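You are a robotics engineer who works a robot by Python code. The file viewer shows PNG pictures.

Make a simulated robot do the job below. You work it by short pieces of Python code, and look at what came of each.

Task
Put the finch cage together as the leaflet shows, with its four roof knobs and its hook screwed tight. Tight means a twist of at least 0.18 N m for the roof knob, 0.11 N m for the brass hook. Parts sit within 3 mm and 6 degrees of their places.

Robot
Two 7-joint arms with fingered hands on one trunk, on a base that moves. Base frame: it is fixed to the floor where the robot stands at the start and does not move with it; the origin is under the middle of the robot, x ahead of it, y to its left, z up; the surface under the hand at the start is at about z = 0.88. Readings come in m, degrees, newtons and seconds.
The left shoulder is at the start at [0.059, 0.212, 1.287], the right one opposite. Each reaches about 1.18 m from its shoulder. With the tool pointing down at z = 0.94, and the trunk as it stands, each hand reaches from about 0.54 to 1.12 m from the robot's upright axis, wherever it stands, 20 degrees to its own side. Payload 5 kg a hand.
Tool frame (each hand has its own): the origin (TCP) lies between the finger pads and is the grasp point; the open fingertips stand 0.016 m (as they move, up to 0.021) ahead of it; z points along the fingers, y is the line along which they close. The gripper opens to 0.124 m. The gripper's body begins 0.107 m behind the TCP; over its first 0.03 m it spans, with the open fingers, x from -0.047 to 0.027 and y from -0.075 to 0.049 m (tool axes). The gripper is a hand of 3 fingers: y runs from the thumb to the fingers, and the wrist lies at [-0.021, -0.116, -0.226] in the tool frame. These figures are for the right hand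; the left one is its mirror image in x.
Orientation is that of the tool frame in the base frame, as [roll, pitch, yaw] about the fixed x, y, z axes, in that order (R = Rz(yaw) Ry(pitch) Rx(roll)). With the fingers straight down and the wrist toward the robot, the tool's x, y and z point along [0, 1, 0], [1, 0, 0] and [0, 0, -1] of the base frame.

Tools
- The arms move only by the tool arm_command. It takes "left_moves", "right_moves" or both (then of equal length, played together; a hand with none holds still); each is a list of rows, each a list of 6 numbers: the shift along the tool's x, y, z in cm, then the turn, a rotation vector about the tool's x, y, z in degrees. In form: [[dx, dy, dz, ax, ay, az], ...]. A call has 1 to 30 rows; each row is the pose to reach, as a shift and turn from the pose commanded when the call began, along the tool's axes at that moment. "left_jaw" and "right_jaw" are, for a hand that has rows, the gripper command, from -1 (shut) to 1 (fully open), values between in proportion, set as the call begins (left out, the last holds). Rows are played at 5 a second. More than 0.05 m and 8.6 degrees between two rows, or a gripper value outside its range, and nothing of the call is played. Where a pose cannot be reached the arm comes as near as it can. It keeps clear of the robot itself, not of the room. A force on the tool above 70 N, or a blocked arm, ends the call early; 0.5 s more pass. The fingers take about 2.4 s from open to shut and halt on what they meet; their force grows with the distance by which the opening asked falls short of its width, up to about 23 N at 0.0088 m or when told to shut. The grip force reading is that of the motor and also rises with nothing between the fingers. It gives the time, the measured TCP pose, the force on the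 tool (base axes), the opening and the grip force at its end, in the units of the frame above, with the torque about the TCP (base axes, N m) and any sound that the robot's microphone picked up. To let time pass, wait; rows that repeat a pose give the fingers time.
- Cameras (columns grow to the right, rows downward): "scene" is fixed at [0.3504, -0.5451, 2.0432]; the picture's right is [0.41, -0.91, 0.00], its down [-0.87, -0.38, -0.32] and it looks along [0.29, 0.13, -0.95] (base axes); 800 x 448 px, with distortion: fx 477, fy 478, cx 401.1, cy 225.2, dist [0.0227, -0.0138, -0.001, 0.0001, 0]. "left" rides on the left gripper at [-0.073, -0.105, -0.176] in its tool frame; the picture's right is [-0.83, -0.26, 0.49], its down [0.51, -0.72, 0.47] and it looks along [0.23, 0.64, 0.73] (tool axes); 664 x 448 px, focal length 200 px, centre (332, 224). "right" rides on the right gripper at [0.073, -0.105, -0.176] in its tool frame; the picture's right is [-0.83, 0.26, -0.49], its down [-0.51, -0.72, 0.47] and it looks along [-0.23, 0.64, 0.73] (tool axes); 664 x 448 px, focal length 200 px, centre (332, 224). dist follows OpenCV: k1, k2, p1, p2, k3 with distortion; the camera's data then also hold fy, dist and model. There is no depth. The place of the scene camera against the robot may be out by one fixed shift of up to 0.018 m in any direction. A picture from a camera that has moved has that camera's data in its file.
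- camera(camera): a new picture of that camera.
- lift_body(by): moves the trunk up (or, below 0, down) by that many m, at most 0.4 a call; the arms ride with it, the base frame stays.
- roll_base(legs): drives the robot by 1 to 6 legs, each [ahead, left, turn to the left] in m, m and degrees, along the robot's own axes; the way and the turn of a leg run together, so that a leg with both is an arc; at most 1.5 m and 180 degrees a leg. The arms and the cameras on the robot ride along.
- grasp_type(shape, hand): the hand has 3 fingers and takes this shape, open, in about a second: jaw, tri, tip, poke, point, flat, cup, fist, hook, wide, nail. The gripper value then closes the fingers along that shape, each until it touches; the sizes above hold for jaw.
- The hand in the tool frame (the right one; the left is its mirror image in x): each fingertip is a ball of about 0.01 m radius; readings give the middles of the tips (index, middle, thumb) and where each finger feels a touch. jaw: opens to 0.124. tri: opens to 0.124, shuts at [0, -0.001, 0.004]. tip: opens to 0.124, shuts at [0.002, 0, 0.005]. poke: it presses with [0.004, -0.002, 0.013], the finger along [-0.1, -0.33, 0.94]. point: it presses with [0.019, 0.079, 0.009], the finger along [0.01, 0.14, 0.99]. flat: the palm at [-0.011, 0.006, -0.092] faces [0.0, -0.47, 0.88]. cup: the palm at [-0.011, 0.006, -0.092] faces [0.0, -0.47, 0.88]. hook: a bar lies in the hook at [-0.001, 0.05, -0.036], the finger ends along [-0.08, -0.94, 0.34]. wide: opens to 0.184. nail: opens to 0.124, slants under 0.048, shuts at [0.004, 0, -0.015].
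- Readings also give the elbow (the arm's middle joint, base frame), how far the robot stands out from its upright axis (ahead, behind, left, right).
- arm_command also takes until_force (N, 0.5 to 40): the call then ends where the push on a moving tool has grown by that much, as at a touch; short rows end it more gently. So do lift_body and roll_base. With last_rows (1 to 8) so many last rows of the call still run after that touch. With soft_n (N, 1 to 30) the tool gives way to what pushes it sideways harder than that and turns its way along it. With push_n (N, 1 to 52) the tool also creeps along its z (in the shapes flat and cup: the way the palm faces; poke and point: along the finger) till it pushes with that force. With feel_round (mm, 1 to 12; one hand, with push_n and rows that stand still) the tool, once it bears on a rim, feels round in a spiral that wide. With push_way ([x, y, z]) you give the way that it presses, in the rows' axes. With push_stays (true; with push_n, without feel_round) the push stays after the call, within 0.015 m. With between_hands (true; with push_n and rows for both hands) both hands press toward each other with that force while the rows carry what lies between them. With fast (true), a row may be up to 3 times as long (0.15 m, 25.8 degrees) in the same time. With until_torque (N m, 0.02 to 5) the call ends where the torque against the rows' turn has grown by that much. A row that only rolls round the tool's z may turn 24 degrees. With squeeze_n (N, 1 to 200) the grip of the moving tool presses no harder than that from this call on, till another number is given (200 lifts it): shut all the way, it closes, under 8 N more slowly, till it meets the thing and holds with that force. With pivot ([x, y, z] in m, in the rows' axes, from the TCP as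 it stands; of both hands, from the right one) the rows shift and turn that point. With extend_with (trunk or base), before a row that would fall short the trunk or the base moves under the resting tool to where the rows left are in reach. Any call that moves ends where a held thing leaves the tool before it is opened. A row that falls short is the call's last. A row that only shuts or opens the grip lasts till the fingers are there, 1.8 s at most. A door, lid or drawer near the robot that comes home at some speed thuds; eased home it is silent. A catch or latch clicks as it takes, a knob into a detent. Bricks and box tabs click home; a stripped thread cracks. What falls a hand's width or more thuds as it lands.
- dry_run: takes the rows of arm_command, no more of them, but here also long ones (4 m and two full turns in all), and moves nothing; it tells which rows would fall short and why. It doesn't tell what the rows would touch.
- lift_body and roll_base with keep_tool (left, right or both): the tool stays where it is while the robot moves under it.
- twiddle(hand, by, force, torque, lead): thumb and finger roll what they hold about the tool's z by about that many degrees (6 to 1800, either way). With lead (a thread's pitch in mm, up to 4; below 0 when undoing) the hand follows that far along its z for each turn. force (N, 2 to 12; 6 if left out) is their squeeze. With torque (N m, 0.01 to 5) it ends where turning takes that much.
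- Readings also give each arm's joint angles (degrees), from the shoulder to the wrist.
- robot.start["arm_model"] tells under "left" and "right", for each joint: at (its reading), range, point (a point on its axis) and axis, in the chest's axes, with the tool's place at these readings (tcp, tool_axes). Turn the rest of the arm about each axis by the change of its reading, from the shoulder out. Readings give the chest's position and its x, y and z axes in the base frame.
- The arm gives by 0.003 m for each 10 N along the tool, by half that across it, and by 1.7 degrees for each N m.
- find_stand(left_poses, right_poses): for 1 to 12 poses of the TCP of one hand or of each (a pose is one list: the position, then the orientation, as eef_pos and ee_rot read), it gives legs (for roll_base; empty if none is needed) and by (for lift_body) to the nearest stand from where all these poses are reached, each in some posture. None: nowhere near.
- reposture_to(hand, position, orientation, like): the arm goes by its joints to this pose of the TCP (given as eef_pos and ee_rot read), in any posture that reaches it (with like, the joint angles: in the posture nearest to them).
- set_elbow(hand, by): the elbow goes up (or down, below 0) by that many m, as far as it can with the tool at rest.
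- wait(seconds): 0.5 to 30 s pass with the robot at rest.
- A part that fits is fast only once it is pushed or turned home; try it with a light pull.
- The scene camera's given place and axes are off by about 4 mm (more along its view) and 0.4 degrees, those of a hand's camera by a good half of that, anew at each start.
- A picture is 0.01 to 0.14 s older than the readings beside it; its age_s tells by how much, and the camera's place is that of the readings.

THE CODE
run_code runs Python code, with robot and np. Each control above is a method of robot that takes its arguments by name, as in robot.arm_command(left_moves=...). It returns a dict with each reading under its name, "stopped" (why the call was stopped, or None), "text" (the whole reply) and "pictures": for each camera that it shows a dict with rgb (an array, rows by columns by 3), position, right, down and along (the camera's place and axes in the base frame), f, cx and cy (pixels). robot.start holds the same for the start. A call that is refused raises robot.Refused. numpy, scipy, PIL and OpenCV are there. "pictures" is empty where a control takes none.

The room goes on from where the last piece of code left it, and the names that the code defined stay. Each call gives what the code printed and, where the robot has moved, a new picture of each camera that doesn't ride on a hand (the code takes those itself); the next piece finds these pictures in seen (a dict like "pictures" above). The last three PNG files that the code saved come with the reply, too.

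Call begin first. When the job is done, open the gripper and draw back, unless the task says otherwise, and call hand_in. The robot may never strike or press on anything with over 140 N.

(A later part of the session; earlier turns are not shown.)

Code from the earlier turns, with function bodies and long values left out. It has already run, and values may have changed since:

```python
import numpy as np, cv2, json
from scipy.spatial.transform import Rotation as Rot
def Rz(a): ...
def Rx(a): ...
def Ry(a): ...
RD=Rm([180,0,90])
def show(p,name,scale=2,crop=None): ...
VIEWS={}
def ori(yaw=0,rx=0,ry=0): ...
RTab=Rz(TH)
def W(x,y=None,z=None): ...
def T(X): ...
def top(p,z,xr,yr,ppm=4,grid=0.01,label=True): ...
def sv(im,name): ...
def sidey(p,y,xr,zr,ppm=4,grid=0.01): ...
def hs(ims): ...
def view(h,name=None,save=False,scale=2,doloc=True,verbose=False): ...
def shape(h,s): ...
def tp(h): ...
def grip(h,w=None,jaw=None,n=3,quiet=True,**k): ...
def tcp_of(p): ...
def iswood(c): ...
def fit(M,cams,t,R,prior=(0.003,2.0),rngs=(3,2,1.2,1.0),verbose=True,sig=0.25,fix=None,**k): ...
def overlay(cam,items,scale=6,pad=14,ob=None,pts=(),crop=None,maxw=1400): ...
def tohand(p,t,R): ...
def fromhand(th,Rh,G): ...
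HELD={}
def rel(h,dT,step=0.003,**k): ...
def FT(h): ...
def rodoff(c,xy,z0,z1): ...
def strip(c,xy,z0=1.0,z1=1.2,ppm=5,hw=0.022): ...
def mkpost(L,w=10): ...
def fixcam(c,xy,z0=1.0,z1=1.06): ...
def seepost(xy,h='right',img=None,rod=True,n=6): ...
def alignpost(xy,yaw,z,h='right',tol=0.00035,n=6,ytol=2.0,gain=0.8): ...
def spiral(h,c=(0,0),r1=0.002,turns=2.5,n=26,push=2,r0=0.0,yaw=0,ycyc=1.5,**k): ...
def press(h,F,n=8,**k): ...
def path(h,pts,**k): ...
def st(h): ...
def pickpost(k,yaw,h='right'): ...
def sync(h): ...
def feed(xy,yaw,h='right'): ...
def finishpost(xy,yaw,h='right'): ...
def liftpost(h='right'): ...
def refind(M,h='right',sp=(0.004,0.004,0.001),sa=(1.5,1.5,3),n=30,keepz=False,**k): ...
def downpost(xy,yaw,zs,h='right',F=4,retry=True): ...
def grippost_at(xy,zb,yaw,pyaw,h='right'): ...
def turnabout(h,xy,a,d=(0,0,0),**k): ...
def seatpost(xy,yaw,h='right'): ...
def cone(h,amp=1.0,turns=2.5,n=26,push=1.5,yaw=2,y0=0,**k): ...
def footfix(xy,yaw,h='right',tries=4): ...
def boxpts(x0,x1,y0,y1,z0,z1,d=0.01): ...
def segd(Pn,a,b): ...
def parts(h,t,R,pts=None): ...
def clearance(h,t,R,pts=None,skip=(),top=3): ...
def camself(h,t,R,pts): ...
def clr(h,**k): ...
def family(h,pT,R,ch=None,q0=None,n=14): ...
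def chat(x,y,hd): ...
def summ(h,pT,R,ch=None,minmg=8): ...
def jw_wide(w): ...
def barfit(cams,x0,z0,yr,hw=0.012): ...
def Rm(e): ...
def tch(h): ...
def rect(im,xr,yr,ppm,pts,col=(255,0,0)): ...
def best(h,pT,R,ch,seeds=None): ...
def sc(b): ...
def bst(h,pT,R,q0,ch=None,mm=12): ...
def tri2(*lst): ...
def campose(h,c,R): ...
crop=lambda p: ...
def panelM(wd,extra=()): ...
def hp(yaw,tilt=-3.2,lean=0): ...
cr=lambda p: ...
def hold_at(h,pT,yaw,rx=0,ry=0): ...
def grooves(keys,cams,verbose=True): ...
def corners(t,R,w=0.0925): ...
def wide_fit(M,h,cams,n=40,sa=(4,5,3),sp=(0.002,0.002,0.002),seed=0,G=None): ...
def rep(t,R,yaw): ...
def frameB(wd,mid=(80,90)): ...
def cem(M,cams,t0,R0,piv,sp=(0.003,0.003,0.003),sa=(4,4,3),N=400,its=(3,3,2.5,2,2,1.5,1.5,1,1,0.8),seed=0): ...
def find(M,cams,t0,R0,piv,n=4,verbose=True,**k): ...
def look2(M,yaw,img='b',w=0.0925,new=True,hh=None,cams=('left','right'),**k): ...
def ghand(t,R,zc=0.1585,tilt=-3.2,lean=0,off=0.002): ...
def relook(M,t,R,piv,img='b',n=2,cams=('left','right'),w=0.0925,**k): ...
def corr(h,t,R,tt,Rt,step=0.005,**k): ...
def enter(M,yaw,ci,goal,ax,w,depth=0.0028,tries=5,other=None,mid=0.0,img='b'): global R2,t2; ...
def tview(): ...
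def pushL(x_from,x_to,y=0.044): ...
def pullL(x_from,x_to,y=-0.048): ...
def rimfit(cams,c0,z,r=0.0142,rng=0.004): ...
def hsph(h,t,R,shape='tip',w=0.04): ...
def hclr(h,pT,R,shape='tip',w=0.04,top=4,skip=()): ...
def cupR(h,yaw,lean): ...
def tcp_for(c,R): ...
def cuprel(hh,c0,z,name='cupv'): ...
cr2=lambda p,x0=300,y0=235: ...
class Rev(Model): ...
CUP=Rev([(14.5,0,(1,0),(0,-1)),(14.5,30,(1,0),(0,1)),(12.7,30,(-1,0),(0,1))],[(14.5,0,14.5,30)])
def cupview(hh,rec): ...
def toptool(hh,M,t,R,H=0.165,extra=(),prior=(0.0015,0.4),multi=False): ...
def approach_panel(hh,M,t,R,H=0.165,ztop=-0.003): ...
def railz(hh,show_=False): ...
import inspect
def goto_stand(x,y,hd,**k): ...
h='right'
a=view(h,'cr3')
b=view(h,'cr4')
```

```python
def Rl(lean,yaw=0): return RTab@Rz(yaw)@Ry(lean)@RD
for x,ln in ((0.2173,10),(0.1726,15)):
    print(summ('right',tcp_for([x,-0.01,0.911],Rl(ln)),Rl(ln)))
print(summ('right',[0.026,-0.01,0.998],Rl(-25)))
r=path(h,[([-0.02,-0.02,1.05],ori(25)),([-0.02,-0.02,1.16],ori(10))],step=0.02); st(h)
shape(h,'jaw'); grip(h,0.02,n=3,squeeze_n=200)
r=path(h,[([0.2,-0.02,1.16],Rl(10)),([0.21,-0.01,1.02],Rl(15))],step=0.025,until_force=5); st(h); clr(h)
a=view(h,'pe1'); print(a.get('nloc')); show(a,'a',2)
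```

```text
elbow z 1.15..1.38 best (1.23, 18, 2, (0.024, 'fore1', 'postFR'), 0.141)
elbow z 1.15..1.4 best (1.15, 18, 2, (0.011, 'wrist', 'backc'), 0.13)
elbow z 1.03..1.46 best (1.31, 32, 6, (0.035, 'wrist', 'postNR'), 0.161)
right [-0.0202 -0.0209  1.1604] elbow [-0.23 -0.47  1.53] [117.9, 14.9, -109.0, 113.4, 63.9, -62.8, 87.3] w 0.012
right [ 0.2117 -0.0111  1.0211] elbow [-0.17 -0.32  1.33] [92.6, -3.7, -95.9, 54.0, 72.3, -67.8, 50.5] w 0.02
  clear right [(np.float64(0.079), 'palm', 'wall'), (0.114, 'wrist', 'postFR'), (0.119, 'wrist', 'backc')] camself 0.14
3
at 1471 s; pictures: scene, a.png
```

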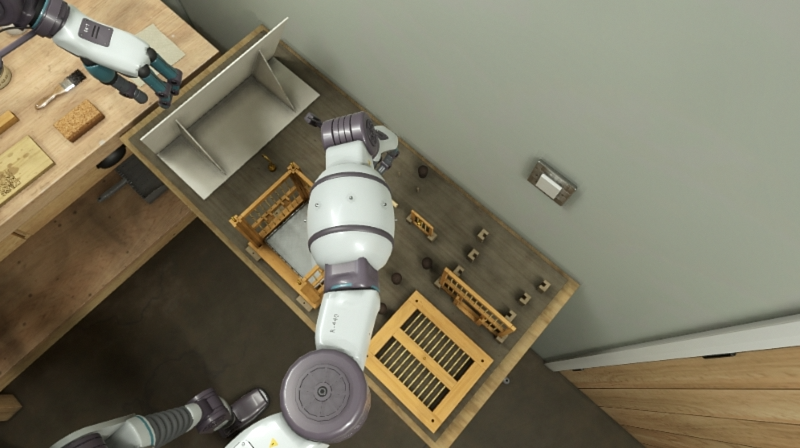

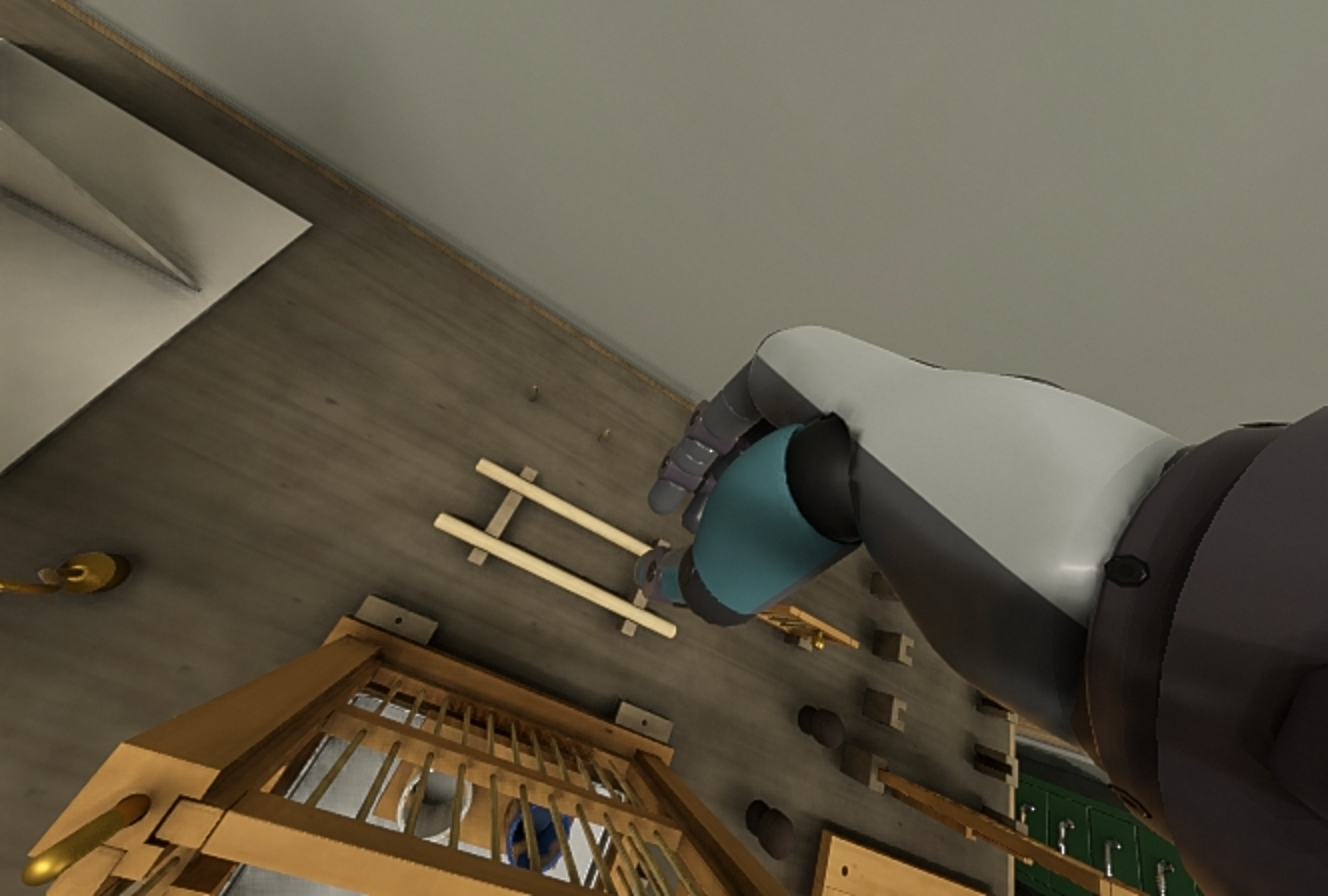

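```python
for stand in [(-0.61,-0.08,-12),(-0.53,-0.1,0),(-0.55,-0.2,10),(-0.55,-0.1,10),(-0.5,-0.15,15),(-0.56,-0.25,20)]:
    ch=chat(*stand); print('STAND',stand)
    for x,ln in ((0.2173,12),(0.1726,17)):
        print('  pick',summ('right',tcp_for([x,-0.005,0.911],Rl(ln)),Rl(ln),ch))
    print('  put1',summ('right',[0.026,-0.005,0.998],Rl(-18),ch)); print('  put2',summ('right',[-0.026,-0.005,0.998],Rl(-5),ch))
for ln in (-10,-15,-20,-25): print(ln,hclr('right',tcp_for([0.026,-0.005,0.995],Rl(ln)),Rl(ln),'jaw',0.02))
```

```text
STAND (-0.61, -0.08, -12)
  pick elbow z 1.16..1.37 best (1.23, 17, 2, (0.028, 'fore1', 'postFR'), 0.139)
  pick elbow z 1.15..1.4 best (1.19, 19, 2, (0.017, 'wrist', 'backc'), 0.136)
  put1 elbow z 1.04..1.48 best (1.33, 33, 2, (0.039, 'palm', 'backc'), 0.162)
  put2 elbow z 1.01..1.58 best (1.29, 32, 4, (0.061, 'palm', 'postNR'), 0.16)
STAND (-0.53, -0.1, 0)
  pick elbow z 1.19..1.41 best (1.3, 36, 2, (0.036, 'wrist', 'backc'), 0.156)
  pick elbow z 1.14..1.43 best (1.2, 35, 6, (0.017, 'wrist', 'backc'), 0.15)
  put1 elbow z 1.03..1.52 best (1.38, 21, 4, (0.039, 'palm', 'backc'), 0.155)
  put2 elbow z 1.08..1.54 best (1.3, 18, 4, (0.061, 'palm', 'postNR'), 0.157)
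STAND (-0.55, -0.2, 10)
  pick elbow z 1.14..1.4 best (1.25, 37, 2, (0.036, 'wrist', 'backc'), 0.156)
  pick elbow z 1.15..1.42 best (1.2, 35, 6, (0.017, 'wrist', 'backc'), 0.153)
  put1 elbow z 1.06..1.48 best (1.41, 24, 3, (0.039, 'palm', 'backc'), 0.153)
  put2 elbow z 1.18..1.55 best (1.41, 26, 4, (0.061, 'palm', 'postNR'), 0.156)
STAND (-0.55, -0.1, 10)
  pick elbow z 1.14..1.42 best (1.25, 44, 6, (0.036, 'wrist', 'backc'), 0.155)
  pick elbow z 1.15..1.44 best (1.21, 36, 6, (0.017, 'wrist', 'backc'), 0.152)
  put1 elbow z 1.05..1.45 best (1.31, 19, 6, (0.039, 'palm', 'backc'), 0.155)
  put2 elbow z 1.16..1.52 best (1.3, 16, 4, (0.061, 'palm', 'postNR'), 0.156)
STAND (-0.5, -0.15, 15)
  pick elbow z 1.15..1.44 best (1.26, 41, 6, (0.036, 'wrist', 'backc'), 0.159)
  pick elbow z 1.15..1.45 best (1.15, 27, 6, (0.017, 'fore1', 'postFR'), 0.152)
  put1 elbow z 1.3..1.51 best (1.44, 16, 3, (0.039, 'palm', 'backc'), 0.144)
  put2 elbow z 1.31..1.54 best (1.39, 14, 4, (0.061, 'palm', 'postNR'), 0.15)
STAND (-0.56, -0.25, 20)
  pick elbow z 1.16..1.41 best (1.26, 43, 6, (0.036, 'wrist', 'backc'), 0.158)
  pick elbow z 1.16..1.42 best (1.16, 29, 6, (0.017, 'fore1', 'postFR'), 0.15)
  put1 elbow z 1.02..1.48 best (1.41, 23, 3, (0.039, 'palm', 'backc'), 0.151)
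  put2 elbow z 1.26..1.55 best (1.41, 27, 6, (0.061, 'palm', 'postNR'), 0.154)
-10 [(-0.0011, 'middle', 'back'), (0.0088, 'index', 'back'), (0.0352, 'middle', 'shelf'), (0.0362, 'index', 'shelf')]
-15 [(0.0037, 'middle', 'back'), (0.0134, 'index', 'back'), (0.0369, 'middle', 'shelf'), (0.0379, 'index', 'shelf')]
-20 [(0.0087, 'middle', 'back'), (0.0181, 'index', 'back'), (0.0386, 'middle', 'shelf'), (0.0395, 'index', 'shelf')]
-25 [(0.0141, 'middle', 'back'), (0.0205, 'index', 'back'), (0.0385, 'thumb', 'shelf'), (0.0402, 'middle', 'shelf')]
at 1471 s; pictures: none, as the robot has not moved
```

```python
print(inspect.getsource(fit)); 
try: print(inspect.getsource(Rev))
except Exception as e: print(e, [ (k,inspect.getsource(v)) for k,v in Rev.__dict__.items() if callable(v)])
print(CUP.__dict__ if hasattr(CUP,'__dict__') else CUP)
r=path(h,[([0.19,-0.02,1.17],Rl(10)),([0.05,-0.2,1.2],Rl(0))],step=0.03); st(h)
r=path('left',[([-0.05,0.2,1.3],ori(-45))]); st('left')
r=goto_stand(-0.55,-0.16,5); st('left'); st('right'); clr('left'); clr('right')
```

```text
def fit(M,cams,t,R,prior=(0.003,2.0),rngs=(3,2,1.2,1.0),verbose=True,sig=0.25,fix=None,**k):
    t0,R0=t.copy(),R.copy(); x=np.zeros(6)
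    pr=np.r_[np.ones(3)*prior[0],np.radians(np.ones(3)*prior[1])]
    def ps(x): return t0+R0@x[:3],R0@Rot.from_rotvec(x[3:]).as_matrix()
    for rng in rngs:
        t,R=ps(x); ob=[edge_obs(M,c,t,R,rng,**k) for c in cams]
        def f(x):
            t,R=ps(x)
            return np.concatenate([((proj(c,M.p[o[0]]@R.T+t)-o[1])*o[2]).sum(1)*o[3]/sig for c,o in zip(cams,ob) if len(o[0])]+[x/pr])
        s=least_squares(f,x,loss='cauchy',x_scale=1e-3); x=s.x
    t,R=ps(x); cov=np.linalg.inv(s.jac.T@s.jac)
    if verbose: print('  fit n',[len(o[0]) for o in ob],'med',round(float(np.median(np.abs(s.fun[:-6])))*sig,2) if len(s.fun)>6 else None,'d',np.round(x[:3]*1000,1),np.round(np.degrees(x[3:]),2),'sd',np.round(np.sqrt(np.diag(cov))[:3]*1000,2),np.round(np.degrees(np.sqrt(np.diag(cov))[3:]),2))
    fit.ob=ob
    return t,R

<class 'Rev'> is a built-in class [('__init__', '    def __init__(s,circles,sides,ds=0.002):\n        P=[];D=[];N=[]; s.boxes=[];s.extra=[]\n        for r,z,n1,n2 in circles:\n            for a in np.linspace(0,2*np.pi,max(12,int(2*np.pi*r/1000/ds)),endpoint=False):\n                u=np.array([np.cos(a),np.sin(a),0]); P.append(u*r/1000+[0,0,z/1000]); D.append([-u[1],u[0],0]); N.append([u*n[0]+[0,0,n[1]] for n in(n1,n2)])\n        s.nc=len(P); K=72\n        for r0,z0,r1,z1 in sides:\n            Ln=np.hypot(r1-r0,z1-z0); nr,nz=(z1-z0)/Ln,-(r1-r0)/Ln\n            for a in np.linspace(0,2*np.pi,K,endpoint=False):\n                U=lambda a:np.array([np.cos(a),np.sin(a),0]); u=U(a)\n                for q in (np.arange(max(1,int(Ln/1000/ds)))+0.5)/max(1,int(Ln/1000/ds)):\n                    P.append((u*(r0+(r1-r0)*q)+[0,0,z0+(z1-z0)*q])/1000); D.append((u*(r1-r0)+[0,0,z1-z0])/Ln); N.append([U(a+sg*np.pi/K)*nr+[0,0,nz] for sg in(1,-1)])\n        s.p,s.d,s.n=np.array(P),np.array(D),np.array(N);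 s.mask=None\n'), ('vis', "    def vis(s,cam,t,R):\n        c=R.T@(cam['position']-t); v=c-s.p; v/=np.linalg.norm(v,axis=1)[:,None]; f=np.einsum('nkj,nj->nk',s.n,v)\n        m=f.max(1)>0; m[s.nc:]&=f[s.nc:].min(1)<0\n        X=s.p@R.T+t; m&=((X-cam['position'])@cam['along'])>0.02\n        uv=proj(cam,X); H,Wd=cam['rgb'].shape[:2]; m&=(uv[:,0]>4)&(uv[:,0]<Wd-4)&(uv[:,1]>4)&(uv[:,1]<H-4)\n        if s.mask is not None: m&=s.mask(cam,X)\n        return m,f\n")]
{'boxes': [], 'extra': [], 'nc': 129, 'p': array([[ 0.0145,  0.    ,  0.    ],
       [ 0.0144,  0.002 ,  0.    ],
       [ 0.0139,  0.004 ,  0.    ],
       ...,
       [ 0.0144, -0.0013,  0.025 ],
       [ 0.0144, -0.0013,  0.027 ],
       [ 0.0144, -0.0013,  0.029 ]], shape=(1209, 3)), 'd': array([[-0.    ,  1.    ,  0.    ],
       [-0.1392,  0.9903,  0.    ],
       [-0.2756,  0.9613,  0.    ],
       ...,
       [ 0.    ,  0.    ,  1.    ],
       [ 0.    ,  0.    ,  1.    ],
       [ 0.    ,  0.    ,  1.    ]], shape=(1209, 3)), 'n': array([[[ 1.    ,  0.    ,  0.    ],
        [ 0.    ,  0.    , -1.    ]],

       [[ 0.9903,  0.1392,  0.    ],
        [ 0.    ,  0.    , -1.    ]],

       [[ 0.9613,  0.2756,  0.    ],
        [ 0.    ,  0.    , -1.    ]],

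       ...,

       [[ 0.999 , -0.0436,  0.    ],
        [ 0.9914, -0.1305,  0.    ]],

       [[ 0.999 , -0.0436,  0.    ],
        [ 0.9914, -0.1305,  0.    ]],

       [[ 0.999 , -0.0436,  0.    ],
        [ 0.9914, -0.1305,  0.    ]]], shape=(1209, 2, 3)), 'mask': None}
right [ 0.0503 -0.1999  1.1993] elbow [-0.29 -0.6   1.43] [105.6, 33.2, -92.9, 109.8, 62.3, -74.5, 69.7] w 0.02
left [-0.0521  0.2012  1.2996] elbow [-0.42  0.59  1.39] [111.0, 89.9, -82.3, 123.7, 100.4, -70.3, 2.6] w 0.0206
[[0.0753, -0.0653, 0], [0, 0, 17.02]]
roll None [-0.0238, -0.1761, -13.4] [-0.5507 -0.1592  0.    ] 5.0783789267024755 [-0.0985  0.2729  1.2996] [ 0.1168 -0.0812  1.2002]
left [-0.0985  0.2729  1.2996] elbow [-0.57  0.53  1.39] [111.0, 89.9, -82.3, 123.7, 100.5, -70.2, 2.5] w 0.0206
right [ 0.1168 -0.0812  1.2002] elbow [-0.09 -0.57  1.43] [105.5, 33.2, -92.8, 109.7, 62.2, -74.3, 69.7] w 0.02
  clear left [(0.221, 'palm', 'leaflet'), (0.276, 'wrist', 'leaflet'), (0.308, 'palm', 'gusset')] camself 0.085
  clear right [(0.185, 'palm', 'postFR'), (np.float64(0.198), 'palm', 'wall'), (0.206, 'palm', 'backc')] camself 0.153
at 1479 s; pictures: scene
```

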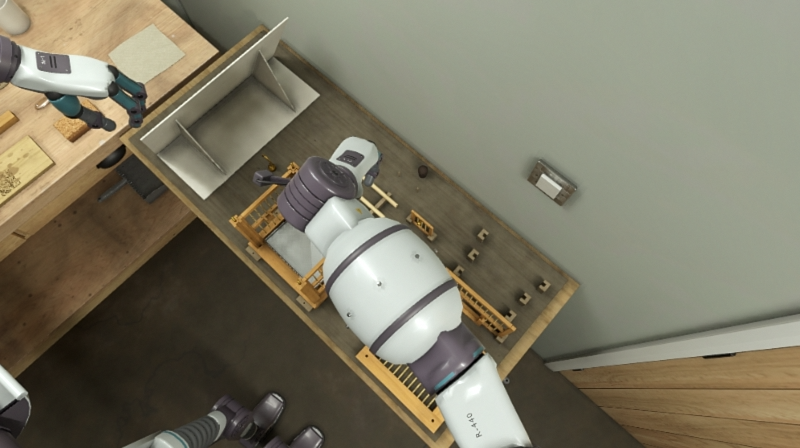

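```python
vs_=[VIEWS['pe1']]
for pT,R in [([0.25,-0.06,1.03],Rl(15)),([0.24,-0.05,0.98],Rl(22)),([0.215,-0.005,0.96],Rl(15))]:
    print(hclr('right',pT,R,'jaw',0.02,top=2))
    r=path(h,[(pT,R)],step=0.02,until_force=5); st(h); clr(h); v=view(h); vs_.append(v); print(v.get('nloc'),T(v['position']))
PERCH=Rev([(5,-95,(1,0),(0,-1)),(5,95,(1,0),(0,1))],[(5,-95,5,95)],ds=0.003)
RP=RTab@Rx(-90)
PE={}
for nm,x in (('far',0.2173),('near',0.1726)):
    t,R=fit(PERCH,vs_,W(x,0.01,0.9087),RP,prior=(0.003,2),need=None); PE[nm]=(t,R); print(nm,T(t),RTab.T@R[:,2])
sv(hs([overlay(c,[(PERCH,*PE['far']),(PERCH,*PE['near'])],pad=15,maxw=650) for c in vs_[2:]]),'a')
sv(hs([top(c,0.9087,(0.15,0.24),(-0.1,0.12),3) for c in vs_[:2]]),'b')
```

```text
[(0.0485, 'index', 'wall'), (0.0485, 'middle', 'wall')]
right [ 0.2507 -0.0613  1.0295] elbow [-0.05 -0.44  1.34] [94.0, 18.0, -95.8, 73.0, 68.5, -71.6, 64.9] w 0.02
  clear right [(np.float64(0.039), 'palm', 'wall'), (np.float64(0.104), 'wrist', 'wall'), (np.float64(0.128), 'fore1', 'wall')] camself 0.15
2 [0.1938 0.0128 1.2254]
[(0.0485, 'index', 'wall'), (0.0485, 'middle', 'wall')]
right [ 0.242  -0.0509  0.979 ] elbow [-0.05 -0.42  1.31] [90.5, 14.6, -95.6, 65.6, 73.4, -72.2, 59.8] w 0.02
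  clear right [(np.float64(0.038), 'palm', 'wall'), (np.float64(0.089), 'wrist', 'wall'), (np.float64(0.108), 'fore1', 'wall')] camself 0.147
2 [0.2079 0.0221 1.1799]
[(0.076, 'cam', 'rodFL'), (0.0801, 'thumb', 'back')]
right [ 0.2143 -0.0063  0.9609] elbow [-0.05 -0.4   1.31] [90.1, 13.0, -98.7, 72.5, 64.3, -69.7, 71.5] w 0.02
  clear right [(0.071, 'cam', 'postFL'), (0.071, 'wrist', 'backc'), (np.float64(0.077), 'palm', 'wall')] camself 0.154
2 [0.1572 0.0685 1.155 ]
  fit n [113, 137, 124, 96] med 0.09 d [ 0.   0.8 -2.1] [-0.3  -0.02  0.25] sd [0.03 0.24 0.12] [0.26 0.04 0.73]
far [0.2173 0.0079 0.9079] [-0.0003  1.     -0.0053]
  fit n [138, 138, 137, 138] med 0.09 d [-0.1  1.4 -0.4] [ 0.51 -0.12 -0.26] sd [0.02 0.17 0.1 ] [0.18 0.02 0.64]
near [0.1725 0.0096 0.9073] [-0.0022  1.      0.0089]
at 1494 s; pictures: scene, a.png, b.png
```

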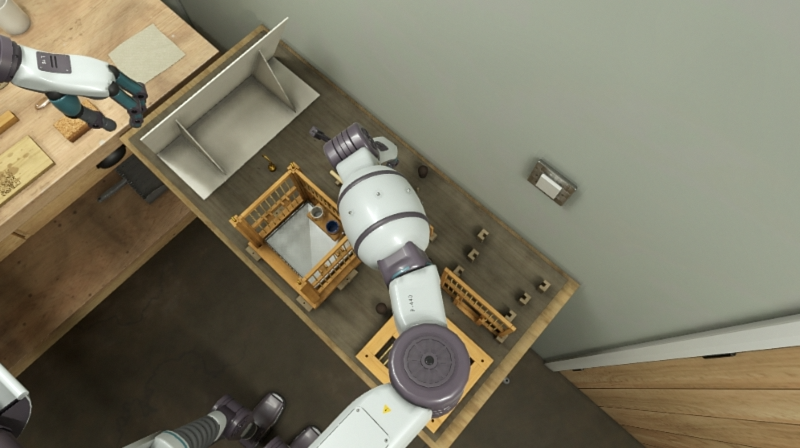

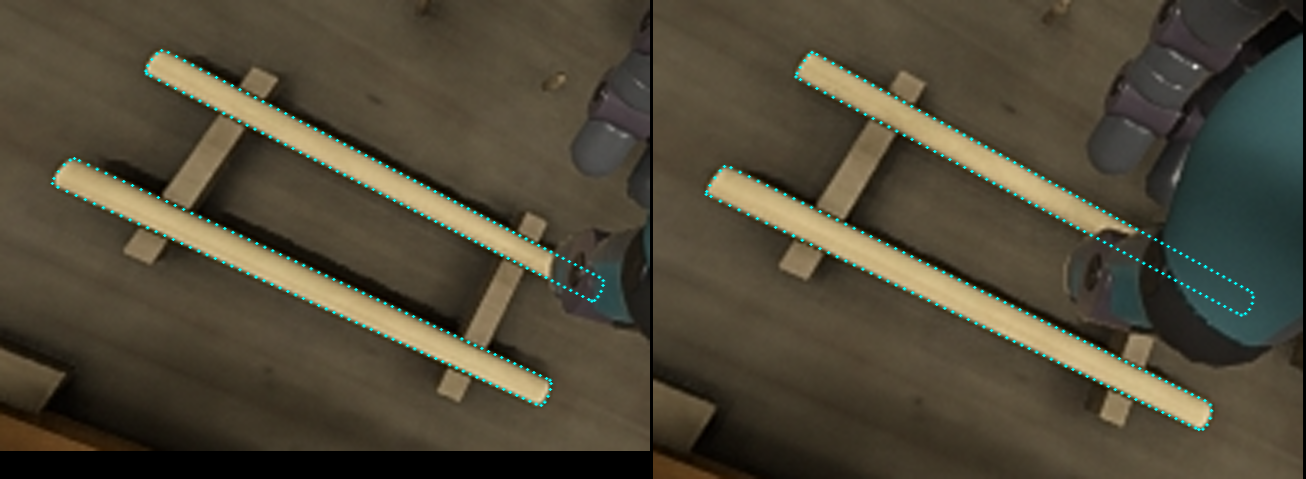

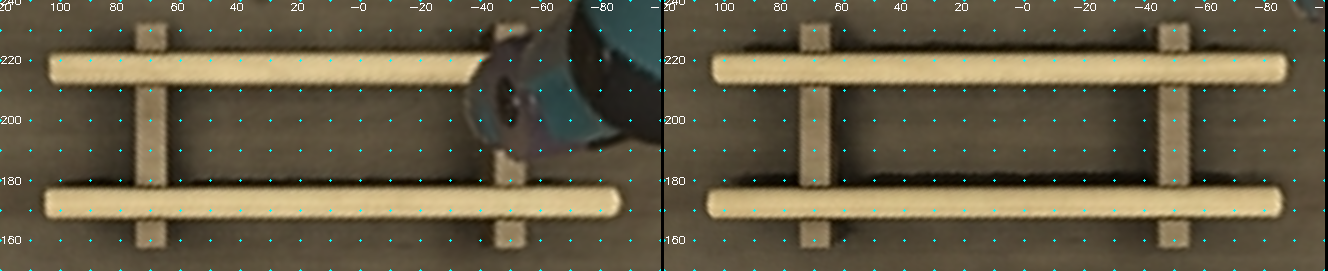

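```python
def perch_in_tool(hh,t,R,img='a',extra=()):
    p=view(hh); t,R=fit(PERCH,[p]+list(extra),t,R,prior=(0.002,1),need=None,verbose=False); G=tohand(p,t,R); HELD[hh]=G
    ax=G[1][:,2]; c=G[0]-ax*G[0][0]/ax[0]
    print('  perch in tool',np.round(G[0]*1000,1),'at x=0',np.round(c*1000,1),'axis',np.round(ax,3),'world',T(t),np.round(RTab.T@R[:,2],3),len(fit.ob[0][0]))
    if img: sv(overlay(p,[(PERCH,t,R)],pad=25,maxw=900),img)
    perch_in_tool.p=p
    return t,R
Rg=Rl(9); pT=tcp_for([0.2173,0.003,0.9083+0.002],Rg); print(pT,hclr('right',pT,Rg,'jaw',0.02,top=3))
grip(h,0.018,n=3)
r=path(h,[(pT+[0,0,0.025],Rg)],step=0.01,until_force=4,hold=3); st(h); clr(h)
v=view(h); print('cam tcp',T(tcp_of(v)[0]))
t,R=perch_in_tool(h,*PE['far'])
```

```text
[0.2179 0.003  0.9143] [(0.0309, 'cam', 'rodFL'), (0.0337, 'cam', 'FL'), (0.0356, 'wrist', 'back')]
right [0.2184 0.0023 0.9381] elbow [-0.05 -0.4   1.29] [88.9, 12.9, -100.6, 74.8, 56.2, -67.1, 77.7] w 0.0185
  clear right [(0.039, 'cam', 'postFL'), (0.04, 'wrist', 'backc'), (0.05, 'cam', 'backc')] camself 0.157
cam tcp [0.2165 0.0018 0.9397]
  perch in tool [ 8.5 10.  38.9] at x=0 [ 0.   9.5 38. ] axis [0.993 0.055 0.102] world [0.2203 0.0104 0.8997] [ 0.037  0.994 -0.107] 92
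at 1496 s; pictures: scene, a.png
```

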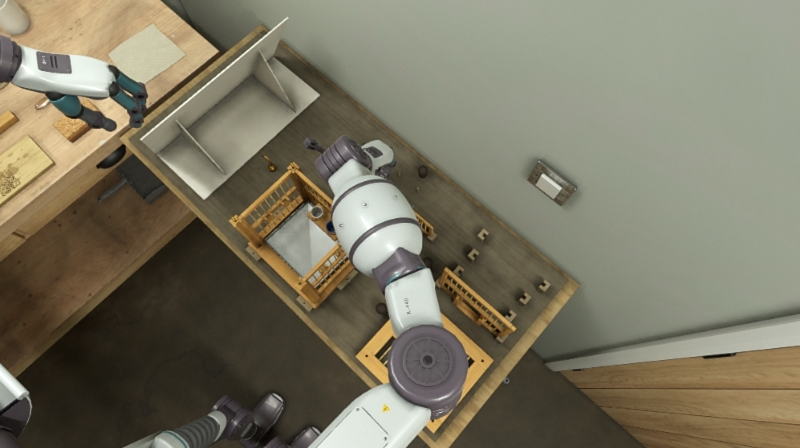

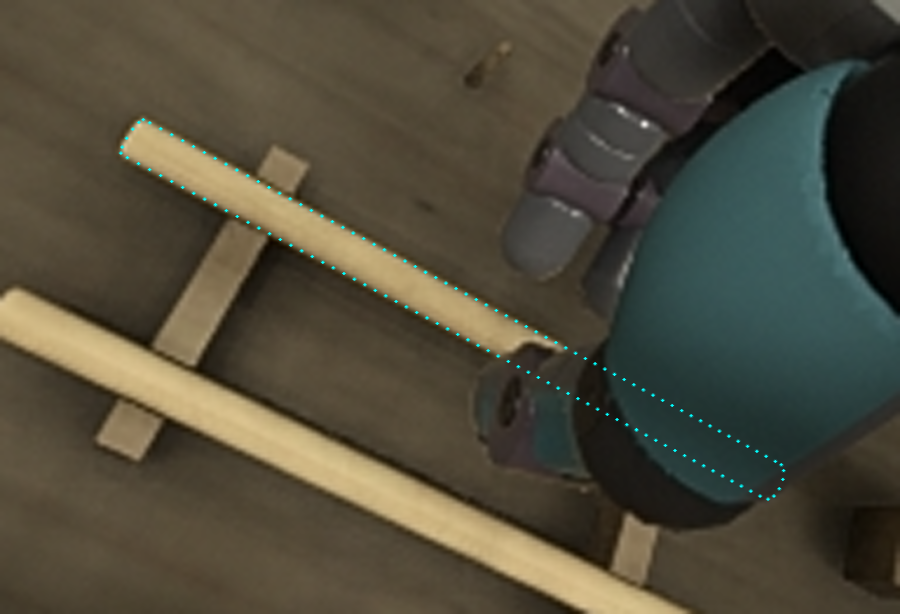

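```python
def perch_flat(hh,x,y,z=0.9083,img='a'):
    p=view(hh); t,R=fit(PERCH,[p],W(x,y,z),RP,prior=(np.array([0.003,0.00001,0.003]),np.array([0.005,2,0.005])),need=None,verbose=False)
    G=tohand(p,t,R); HELD[hh]=G; th=T(tcp_of(p)[0]); ax=G[1][:,2]; c=G[0]-ax*G[0][0]/ax[0]
    print('  perch',T(t),np.round(RTab.T@R[:,2],3),'tcp cam',th,'read',tp(hh),'in tool',np.round(c*1000,1),round(G[0][0]*1000,1))
    if img: sv(overlay(p,[(PERCH,t,R)],pad=25,maxw=900),img)
    return T(t)-th
d=perch_flat(h,0.2173,0.008)
r=rel(h,(d[0]+0.0006,0,pT[2]+0.001-tp(h)[2]),step=0.002,until_force=2.5,hold=3,quiet=True); st(h); clr(h)
d=perch_flat(h,0.2173,0.008); tch(h)
```

```text
perch [0.2171 0.0079 0.9083] [ 0.003  1.    -0.   ] tcp cam [0.2165 0.0018 0.9397] read [0.2184 0.0023 0.9381] in tool [ 0.   5.4 30.9] 6.0
right [0.2192 0.0026 0.9166] elbow [-0.06 -0.4   1.28] [87.6, 12.2, -101.7, 73.0, 55.6, -65.3, 77.9] w 0.0185
  clear right [(0.027, 'wrist', 'backc'), (0.03, 'cam', 'postFL'), (0.035, 'cam', 'backc')] camself 0.157
  perch [0.2171 0.0077 0.9083] [-0.003  1.    -0.   ] tcp cam [0.2176 0.002  0.9167] read [0.2192 0.0026 0.9166] in tool [0.  0.9 8.3] 5.7
  w 0.0185 F 0.0 tips [[0.008, 0.0189, 0.0051], [-0.0161, 0.0176, 0.0056], [0.0002, -0.0198, 0.0039]] touch None force [0.0, 0.06, -0.12] [-0.02, 0.01, -0.02]
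at 1500 s; pictures: scene, a.png
```

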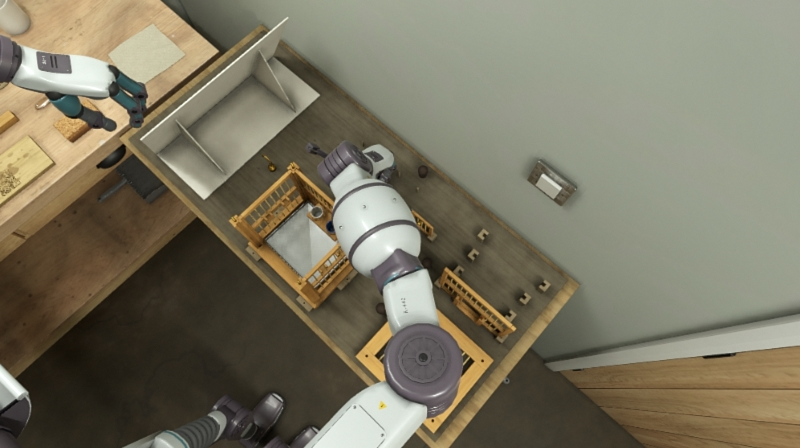

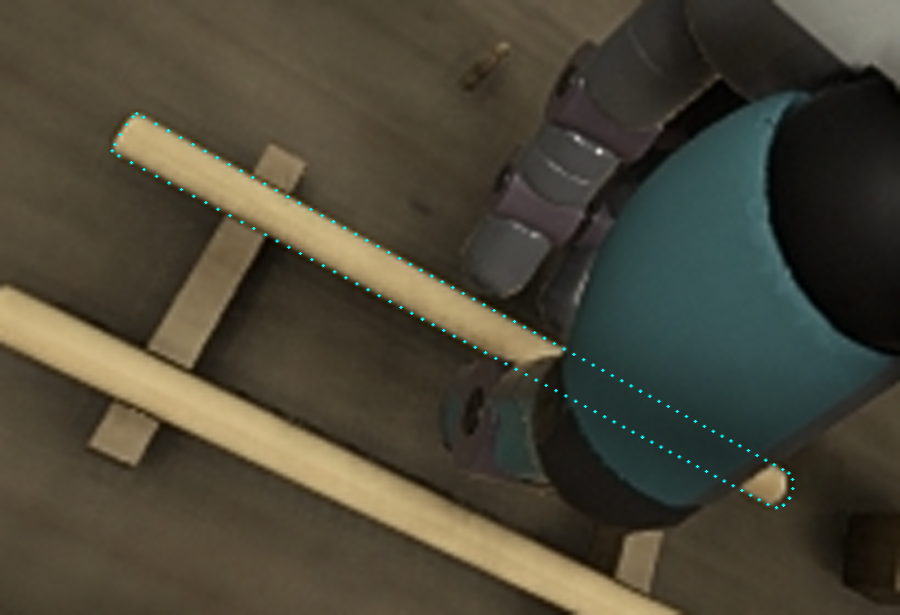

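```python
r=rel(h,(0.0003,0,-0.004),step=0.001,until_force=2,hold=3,quiet=True); st(h)
d=perch_flat(h,0.2173,0.008); tch(h)
```

```text
right [0.2198 0.0027 0.9125] elbow [-0.05 -0.4   1.28] [87.3, 12.0, -101.7, 72.6, 55.4, -65.1, 77.8] w 0.0185
  perch [0.2172 0.0077 0.9083] [-0.004  1.    -0.   ] tcp cam [0.2186 0.0026 0.9134] read [0.2198 0.0027 0.9125] in tool [ 0.  -0.5  5.2] 5.1
  w 0.0185 F 0.0 tips [[0.008, 0.0189, 0.0051], [-0.0161, 0.0176, 0.0056], [0.0002, -0.0198, 0.0039]] touch None force [0.31, 0.05, -0.14] [0.02, 0.04, 0.01]
at 1501 s; pictures: scene, a.png
```

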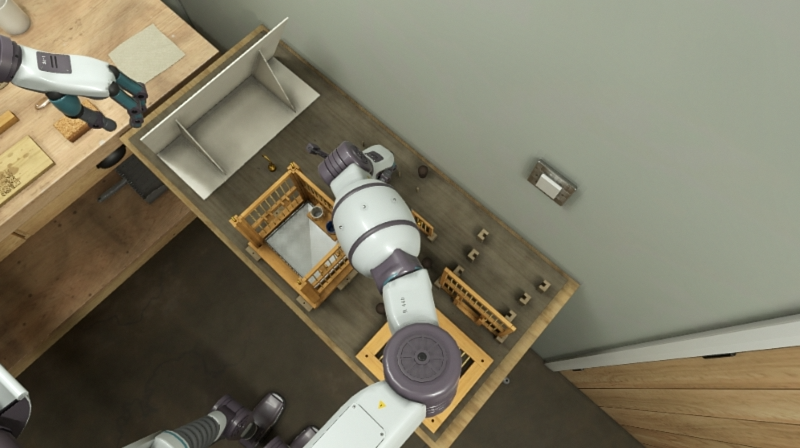

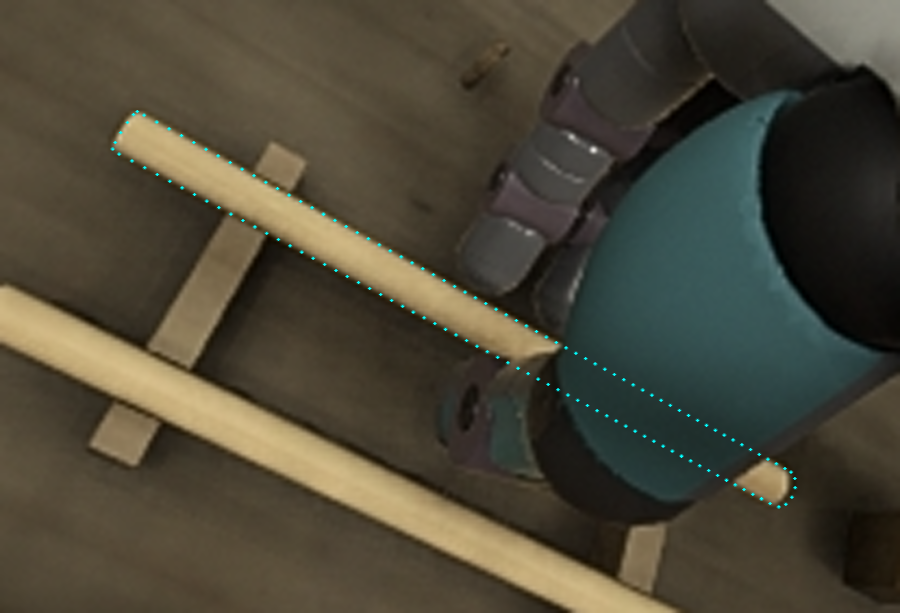

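```python
grip(h,jaw=-1,n=7,squeeze_n=6); tch(h)
d=perch_flat(h,0.2173,0.008,img=None)
r=rel(h,(0,0,0.008),step=0.002,hold=3,quiet=True); tch(h)
d=perch_flat(h,0.2173,0.008,z=0.9163)
```

```text
w 0.0083 F 6.1 tips [[0.0088, 0.0118, 0.0054], [-0.0155, 0.0126, 0.0038], [-0.0001, -0.0145, 0.0032]] touch [[0.0089, 0.0047, 0.0061], [-0.0159, 0.0054, 0.0055], [0.0001, -0.0056, 0.0049]] force [0.31, -0.05, 0.23] [0.0, -0.01, -0.03]
  perch [0.2168 0.0072 0.9083] [ 0.  1. -0.] tcp cam [0.2181 0.0019 0.9129] read [0.2196 0.003  0.9126] in tool [ 0.  -0.6  4.7] 5.3
  w 0.0083 F 5.5 tips [[0.0088, 0.0118, 0.0054], [-0.0155, 0.0126, 0.0038], [-0.0001, -0.0145, 0.0032]] touch [[0.0086, 0.0054, 0.0064], [-0.0156, 0.0045, 0.0048], [-0.0001, -0.005, 0.0046]] force [-0.15, 0.05, -0.16] [0.01, 0.01, -0.01]
  perch [0.2179 0.008  0.9163] [ 0.003  1.    -0.   ] tcp cam [0.219  0.0026 0.9213] read [0.2206 0.0034 0.9194] in tool [ 0.  -0.4  5.1] 5.4
at 1505 s; pictures: scene, a.png
```

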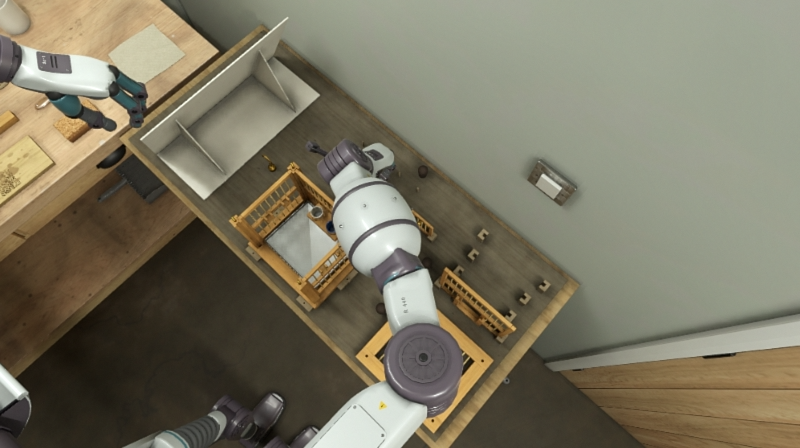

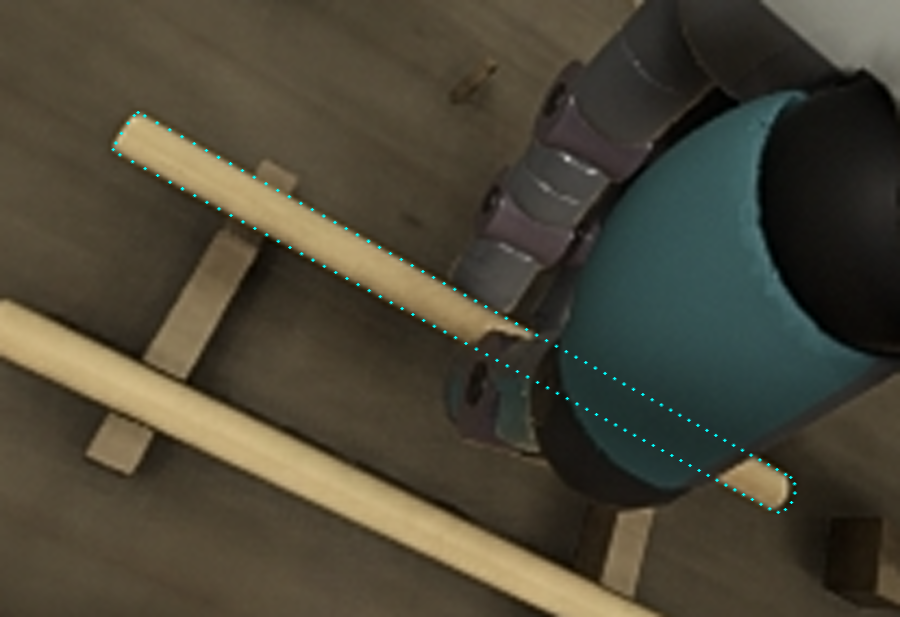

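```python
GP=HELD['right']; print(GP[0],GP[1][:,2])
def perch_hand(hh,c,yaw,lean,G=None):
    """hand pose that puts the held perch's centre at c, level, turned by yaw"""
    G=G or HELD[hh]; R=Rl(lean,yaw); ax=R@G[1][:,2]; want=RTab@Rz(yaw)@[0,1,0]; ax=ax*np.sign(ax@want)
    R=Rot.from_rotvec(np.cross(ax,want)).as_matrix()@R
    return T(W(c)-R@G[0]),R
wp=[perch_hand(h,*a) for a in [([0,0,1.13],22,-8),([0,0,1.035],22,-8),([0.005,0,1.03],0,-20),([0.026,0,1.012],0,-28),([0.026,0,0.995],0,-28)]]
for p,R in wp: print(p,hclr(h,p,R,'jaw',0.012,top=3),summ(h,p,R))
r=path(h,[([0.22,0.003,0.96],Rg),([0.215,0.0,1.15],Rl(5))],step=0.015); tch(h)
r=path(h,[([0.1,-0.005,1.16],Rl(0,10)),wp[0]],step=0.015,astep=3); tch(h); st(h); clr(h)
v=view(h); print(v.get('nloc')); t,R=fromhand(*tcp_of(v),GP); print(T(t)); sv(overlay(v,[(PERCH,t,R)],pad=70,maxw=1000),'a')
```

```text
[ 0.0054 -0.0003  0.0051] [1.     0.0051 0.0023]
[ 0.0017 -0.0051  1.1351] [(0.0731, 'middle', 'back'), (0.0788, 'index', 'back'), (0.0916, 'thumb', 'sideR')] elbow z 1.07..1.66 best (1.2, 19, 4, (0.15, 'palm', 'backc'), 0.145)
[ 0.0017 -0.0051  1.0401] [(0.0234, 'middle', 'back'), (0.0407, 'index', 'back'), (0.06, 'thumb', 'NR')] elbow z 1.05..1.56 best (1.11, 22, 4, (0.066, 'wrist', 'postNR'), 0.143)
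[ 0.0036 -0.0054  1.0349] [(0.0351, 'middle', 'back'), (0.0424, 'index', 'back'), (0.0631, 'middle', 'sideR')] elbow z 1.06..1.57 best (1.43, 22, 6, (0.07, 'palm', 'postNR'), 0.152)
[ 0.0239 -0.0054  1.0167] [(0.0201, 'middle', 'back'), (0.0257, 'index', 'back'), (0.0481, 'wrist', 'rodNR')] elbow z 1.06..1.48 best (1.41, 17, 6, (0.047, 'wrist', 'postNR'), 0.148)
[ 0.0239 -0.0054  0.9997] [(0.0199, 'middle', 'back'), (0.0257, 'index', 'back'), (0.0374, 'thumb', 'shelf')] elbow z 1.03..1.45 best (1.38, 17, 6, (0.037, 'wrist', 'postNR'), 0.149)
  w 0.0067 F 6.2 tips [[0.0088, 0.0118, 0.0054], [-0.0153, 0.0114, 0.0046], [0.0016, -0.0139, 0.004]] touch [[0.0094, 0.0053, 0.0069], [-0.0148, 0.0043, 0.0057], [0.0009, -0.0053, 0.0051]] force [0.02, -0.12, 0.17] [-0.02, -0.01, -0.01]
  w 0.0067 F 6.0 tips [[0.0088, 0.0118, 0.0054], [-0.0153, 0.0114, 0.0046], [0.0016, -0.0139, 0.004]] touch [[0.0089, 0.0049, 0.0062], [-0.0151, 0.0047, 0.0067], [0.0008, -0.0052, 0.0056]] force [-0.06, 0.58, -0.2] [0.02, 0.03, 0.0]
right [ 0.0003 -0.0046  1.1347] elbow [-0.07 -0.51  1.41] [102.0, 26.5, -98.8, 124.1, 44.0, -77.4, 88.5] w 0.0067
  clear right [(0.149, 'palm', 'backc'), (0.154, 'palm', 'postFR'), (0.157, 'palm', 'postNR')] camself 0.16
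3
[-0.0007 -0.0003  1.1297]
at 1513 s; pictures: scene, a.png
```

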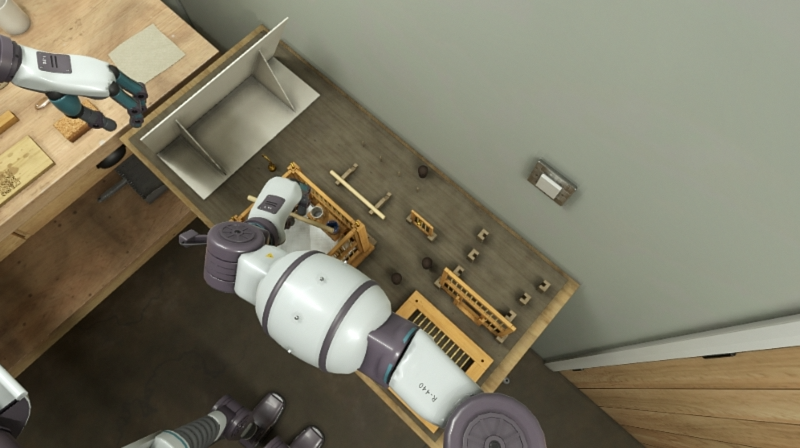

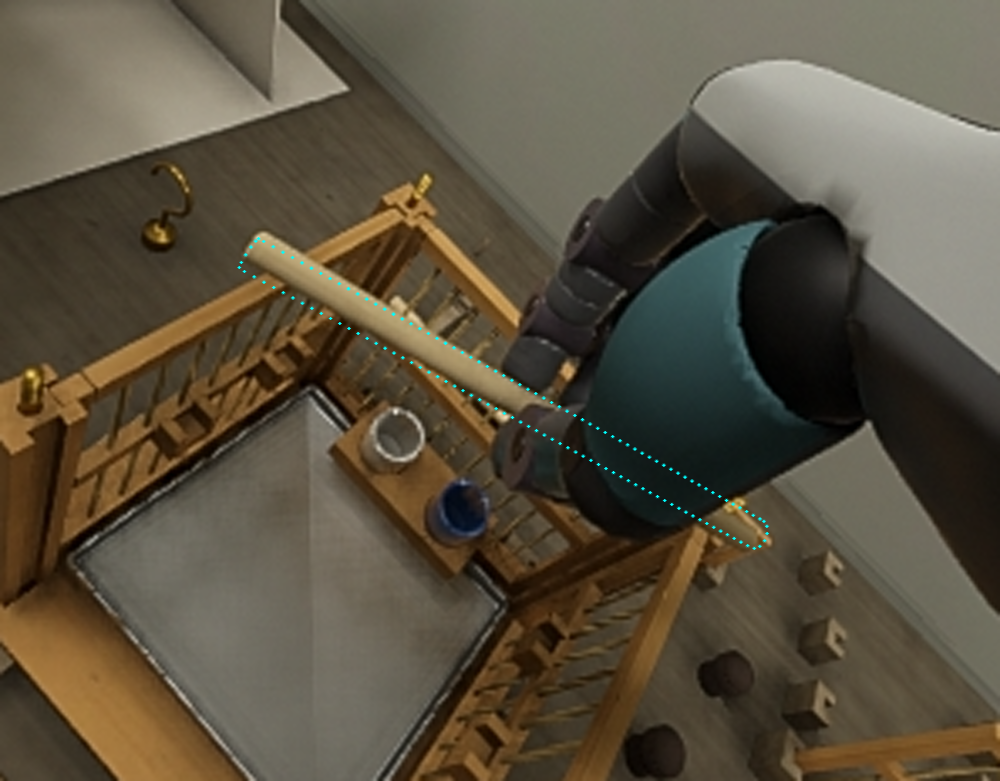

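```python
for yw in (-80,-70,-60):
    pc=campose('left',[0.0,0.24,1.33],ori(yw)); print(yw,pc,summ('left',pc,ori(yw)),hclr('left',pc,ori(yw),'jaw',0.02,top=2))
```

```text
-80 [0.0901 0.1493 1.154 ] elbow z 1.29..1.51 best (1.38, 43, 5, (0.132, 'palm', 'postFL'), 0.016) [(0.0493, 'index', 'rodFL'), (0.0537, 'middle', 'rodFL')]
-70 [0.1045 0.1663 1.154 ] elbow z 1.19..1.5 best (1.38, 47, 5, (0.138, 'palm', 'postFL'), 0.029) [(0.0625, 'index', 'rodFL'), (0.0723, 'middle', 'rodFL')]
-60 [0.1157 0.1856 1.154 ] elbow z 1.14..1.5 best (1.37, 50, 4, (0.137, 'wrist', 'leaflet'), 0.043) [(0.0813, 'index', 'rodFL'), (0.0893, 'index', 'FL')]
at 1513 s; pictures: none, as the robot has not moved
```

```python
shape('left','tip'); grip('left',0.01,n=3)
r=path('left',[([0.1,0.2,1.3],ori(-65)),([0.105,0.18,1.16],ori(-65))],step=0.025,until_force=5); st('left'); clr('left')
def perch2(hh='right',img='a',cams=('left','right')):
    ps={c:view(c) for c in cams}; t,R=fromhand(*tcp_of(ps[hh]),HELD[hh])
    t,R=fit(PERCH,list(ps.values()),t,R,prior=(0.002,1.5),rngs=(4,3,2,1.2,1),need=None,verbose=False); HELD[hh]=G=tohand(ps[hh],t,R)
    e=sorted([T(t+R[:,2]*s*0.095) for s in (1,-1)],key=lambda p:-p[1])
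    print('  perch',T(t),'ends',[np.round(x*1000,1) for x in e],'in tool',np.round(G[0]*1000,1),np.round(G[1][:,2],3),[len(o[0]) for o in fit.ob],[p.get('nloc') for p in ps.values()])
    if img: sv(hs([overlay(c,[(PERCH,t,R)],pad=40,maxw=700) for c in ps.values()]),img)
    perch2.ps=ps; return t,R
t,R=perch2()
```

```text
left [0.1043 0.1796 1.1607] elbow [-0.33  0.47  1.37] [96.0, 60.7, -85.4, 94.1, 112.7, -63.7, -41.6] w 0.0097
  clear left [(0.146, 'fore', 'leaflet'), (0.146, 'wrist', 'leaflet'), (0.15, 'palm', 'postFL')] camself 0.034
  perch [-0.0006  0.0005  1.1298] ends [array([ -32. ,   90.1, 1129.3]), array([  30.7,  -89.2, 1130.3])] in tool [ 5.8 -0.2  5.8] [0.999 0.052 0.016] [108, 79] [5, 3]
at 1531 s; pictures: scene, a.png
```

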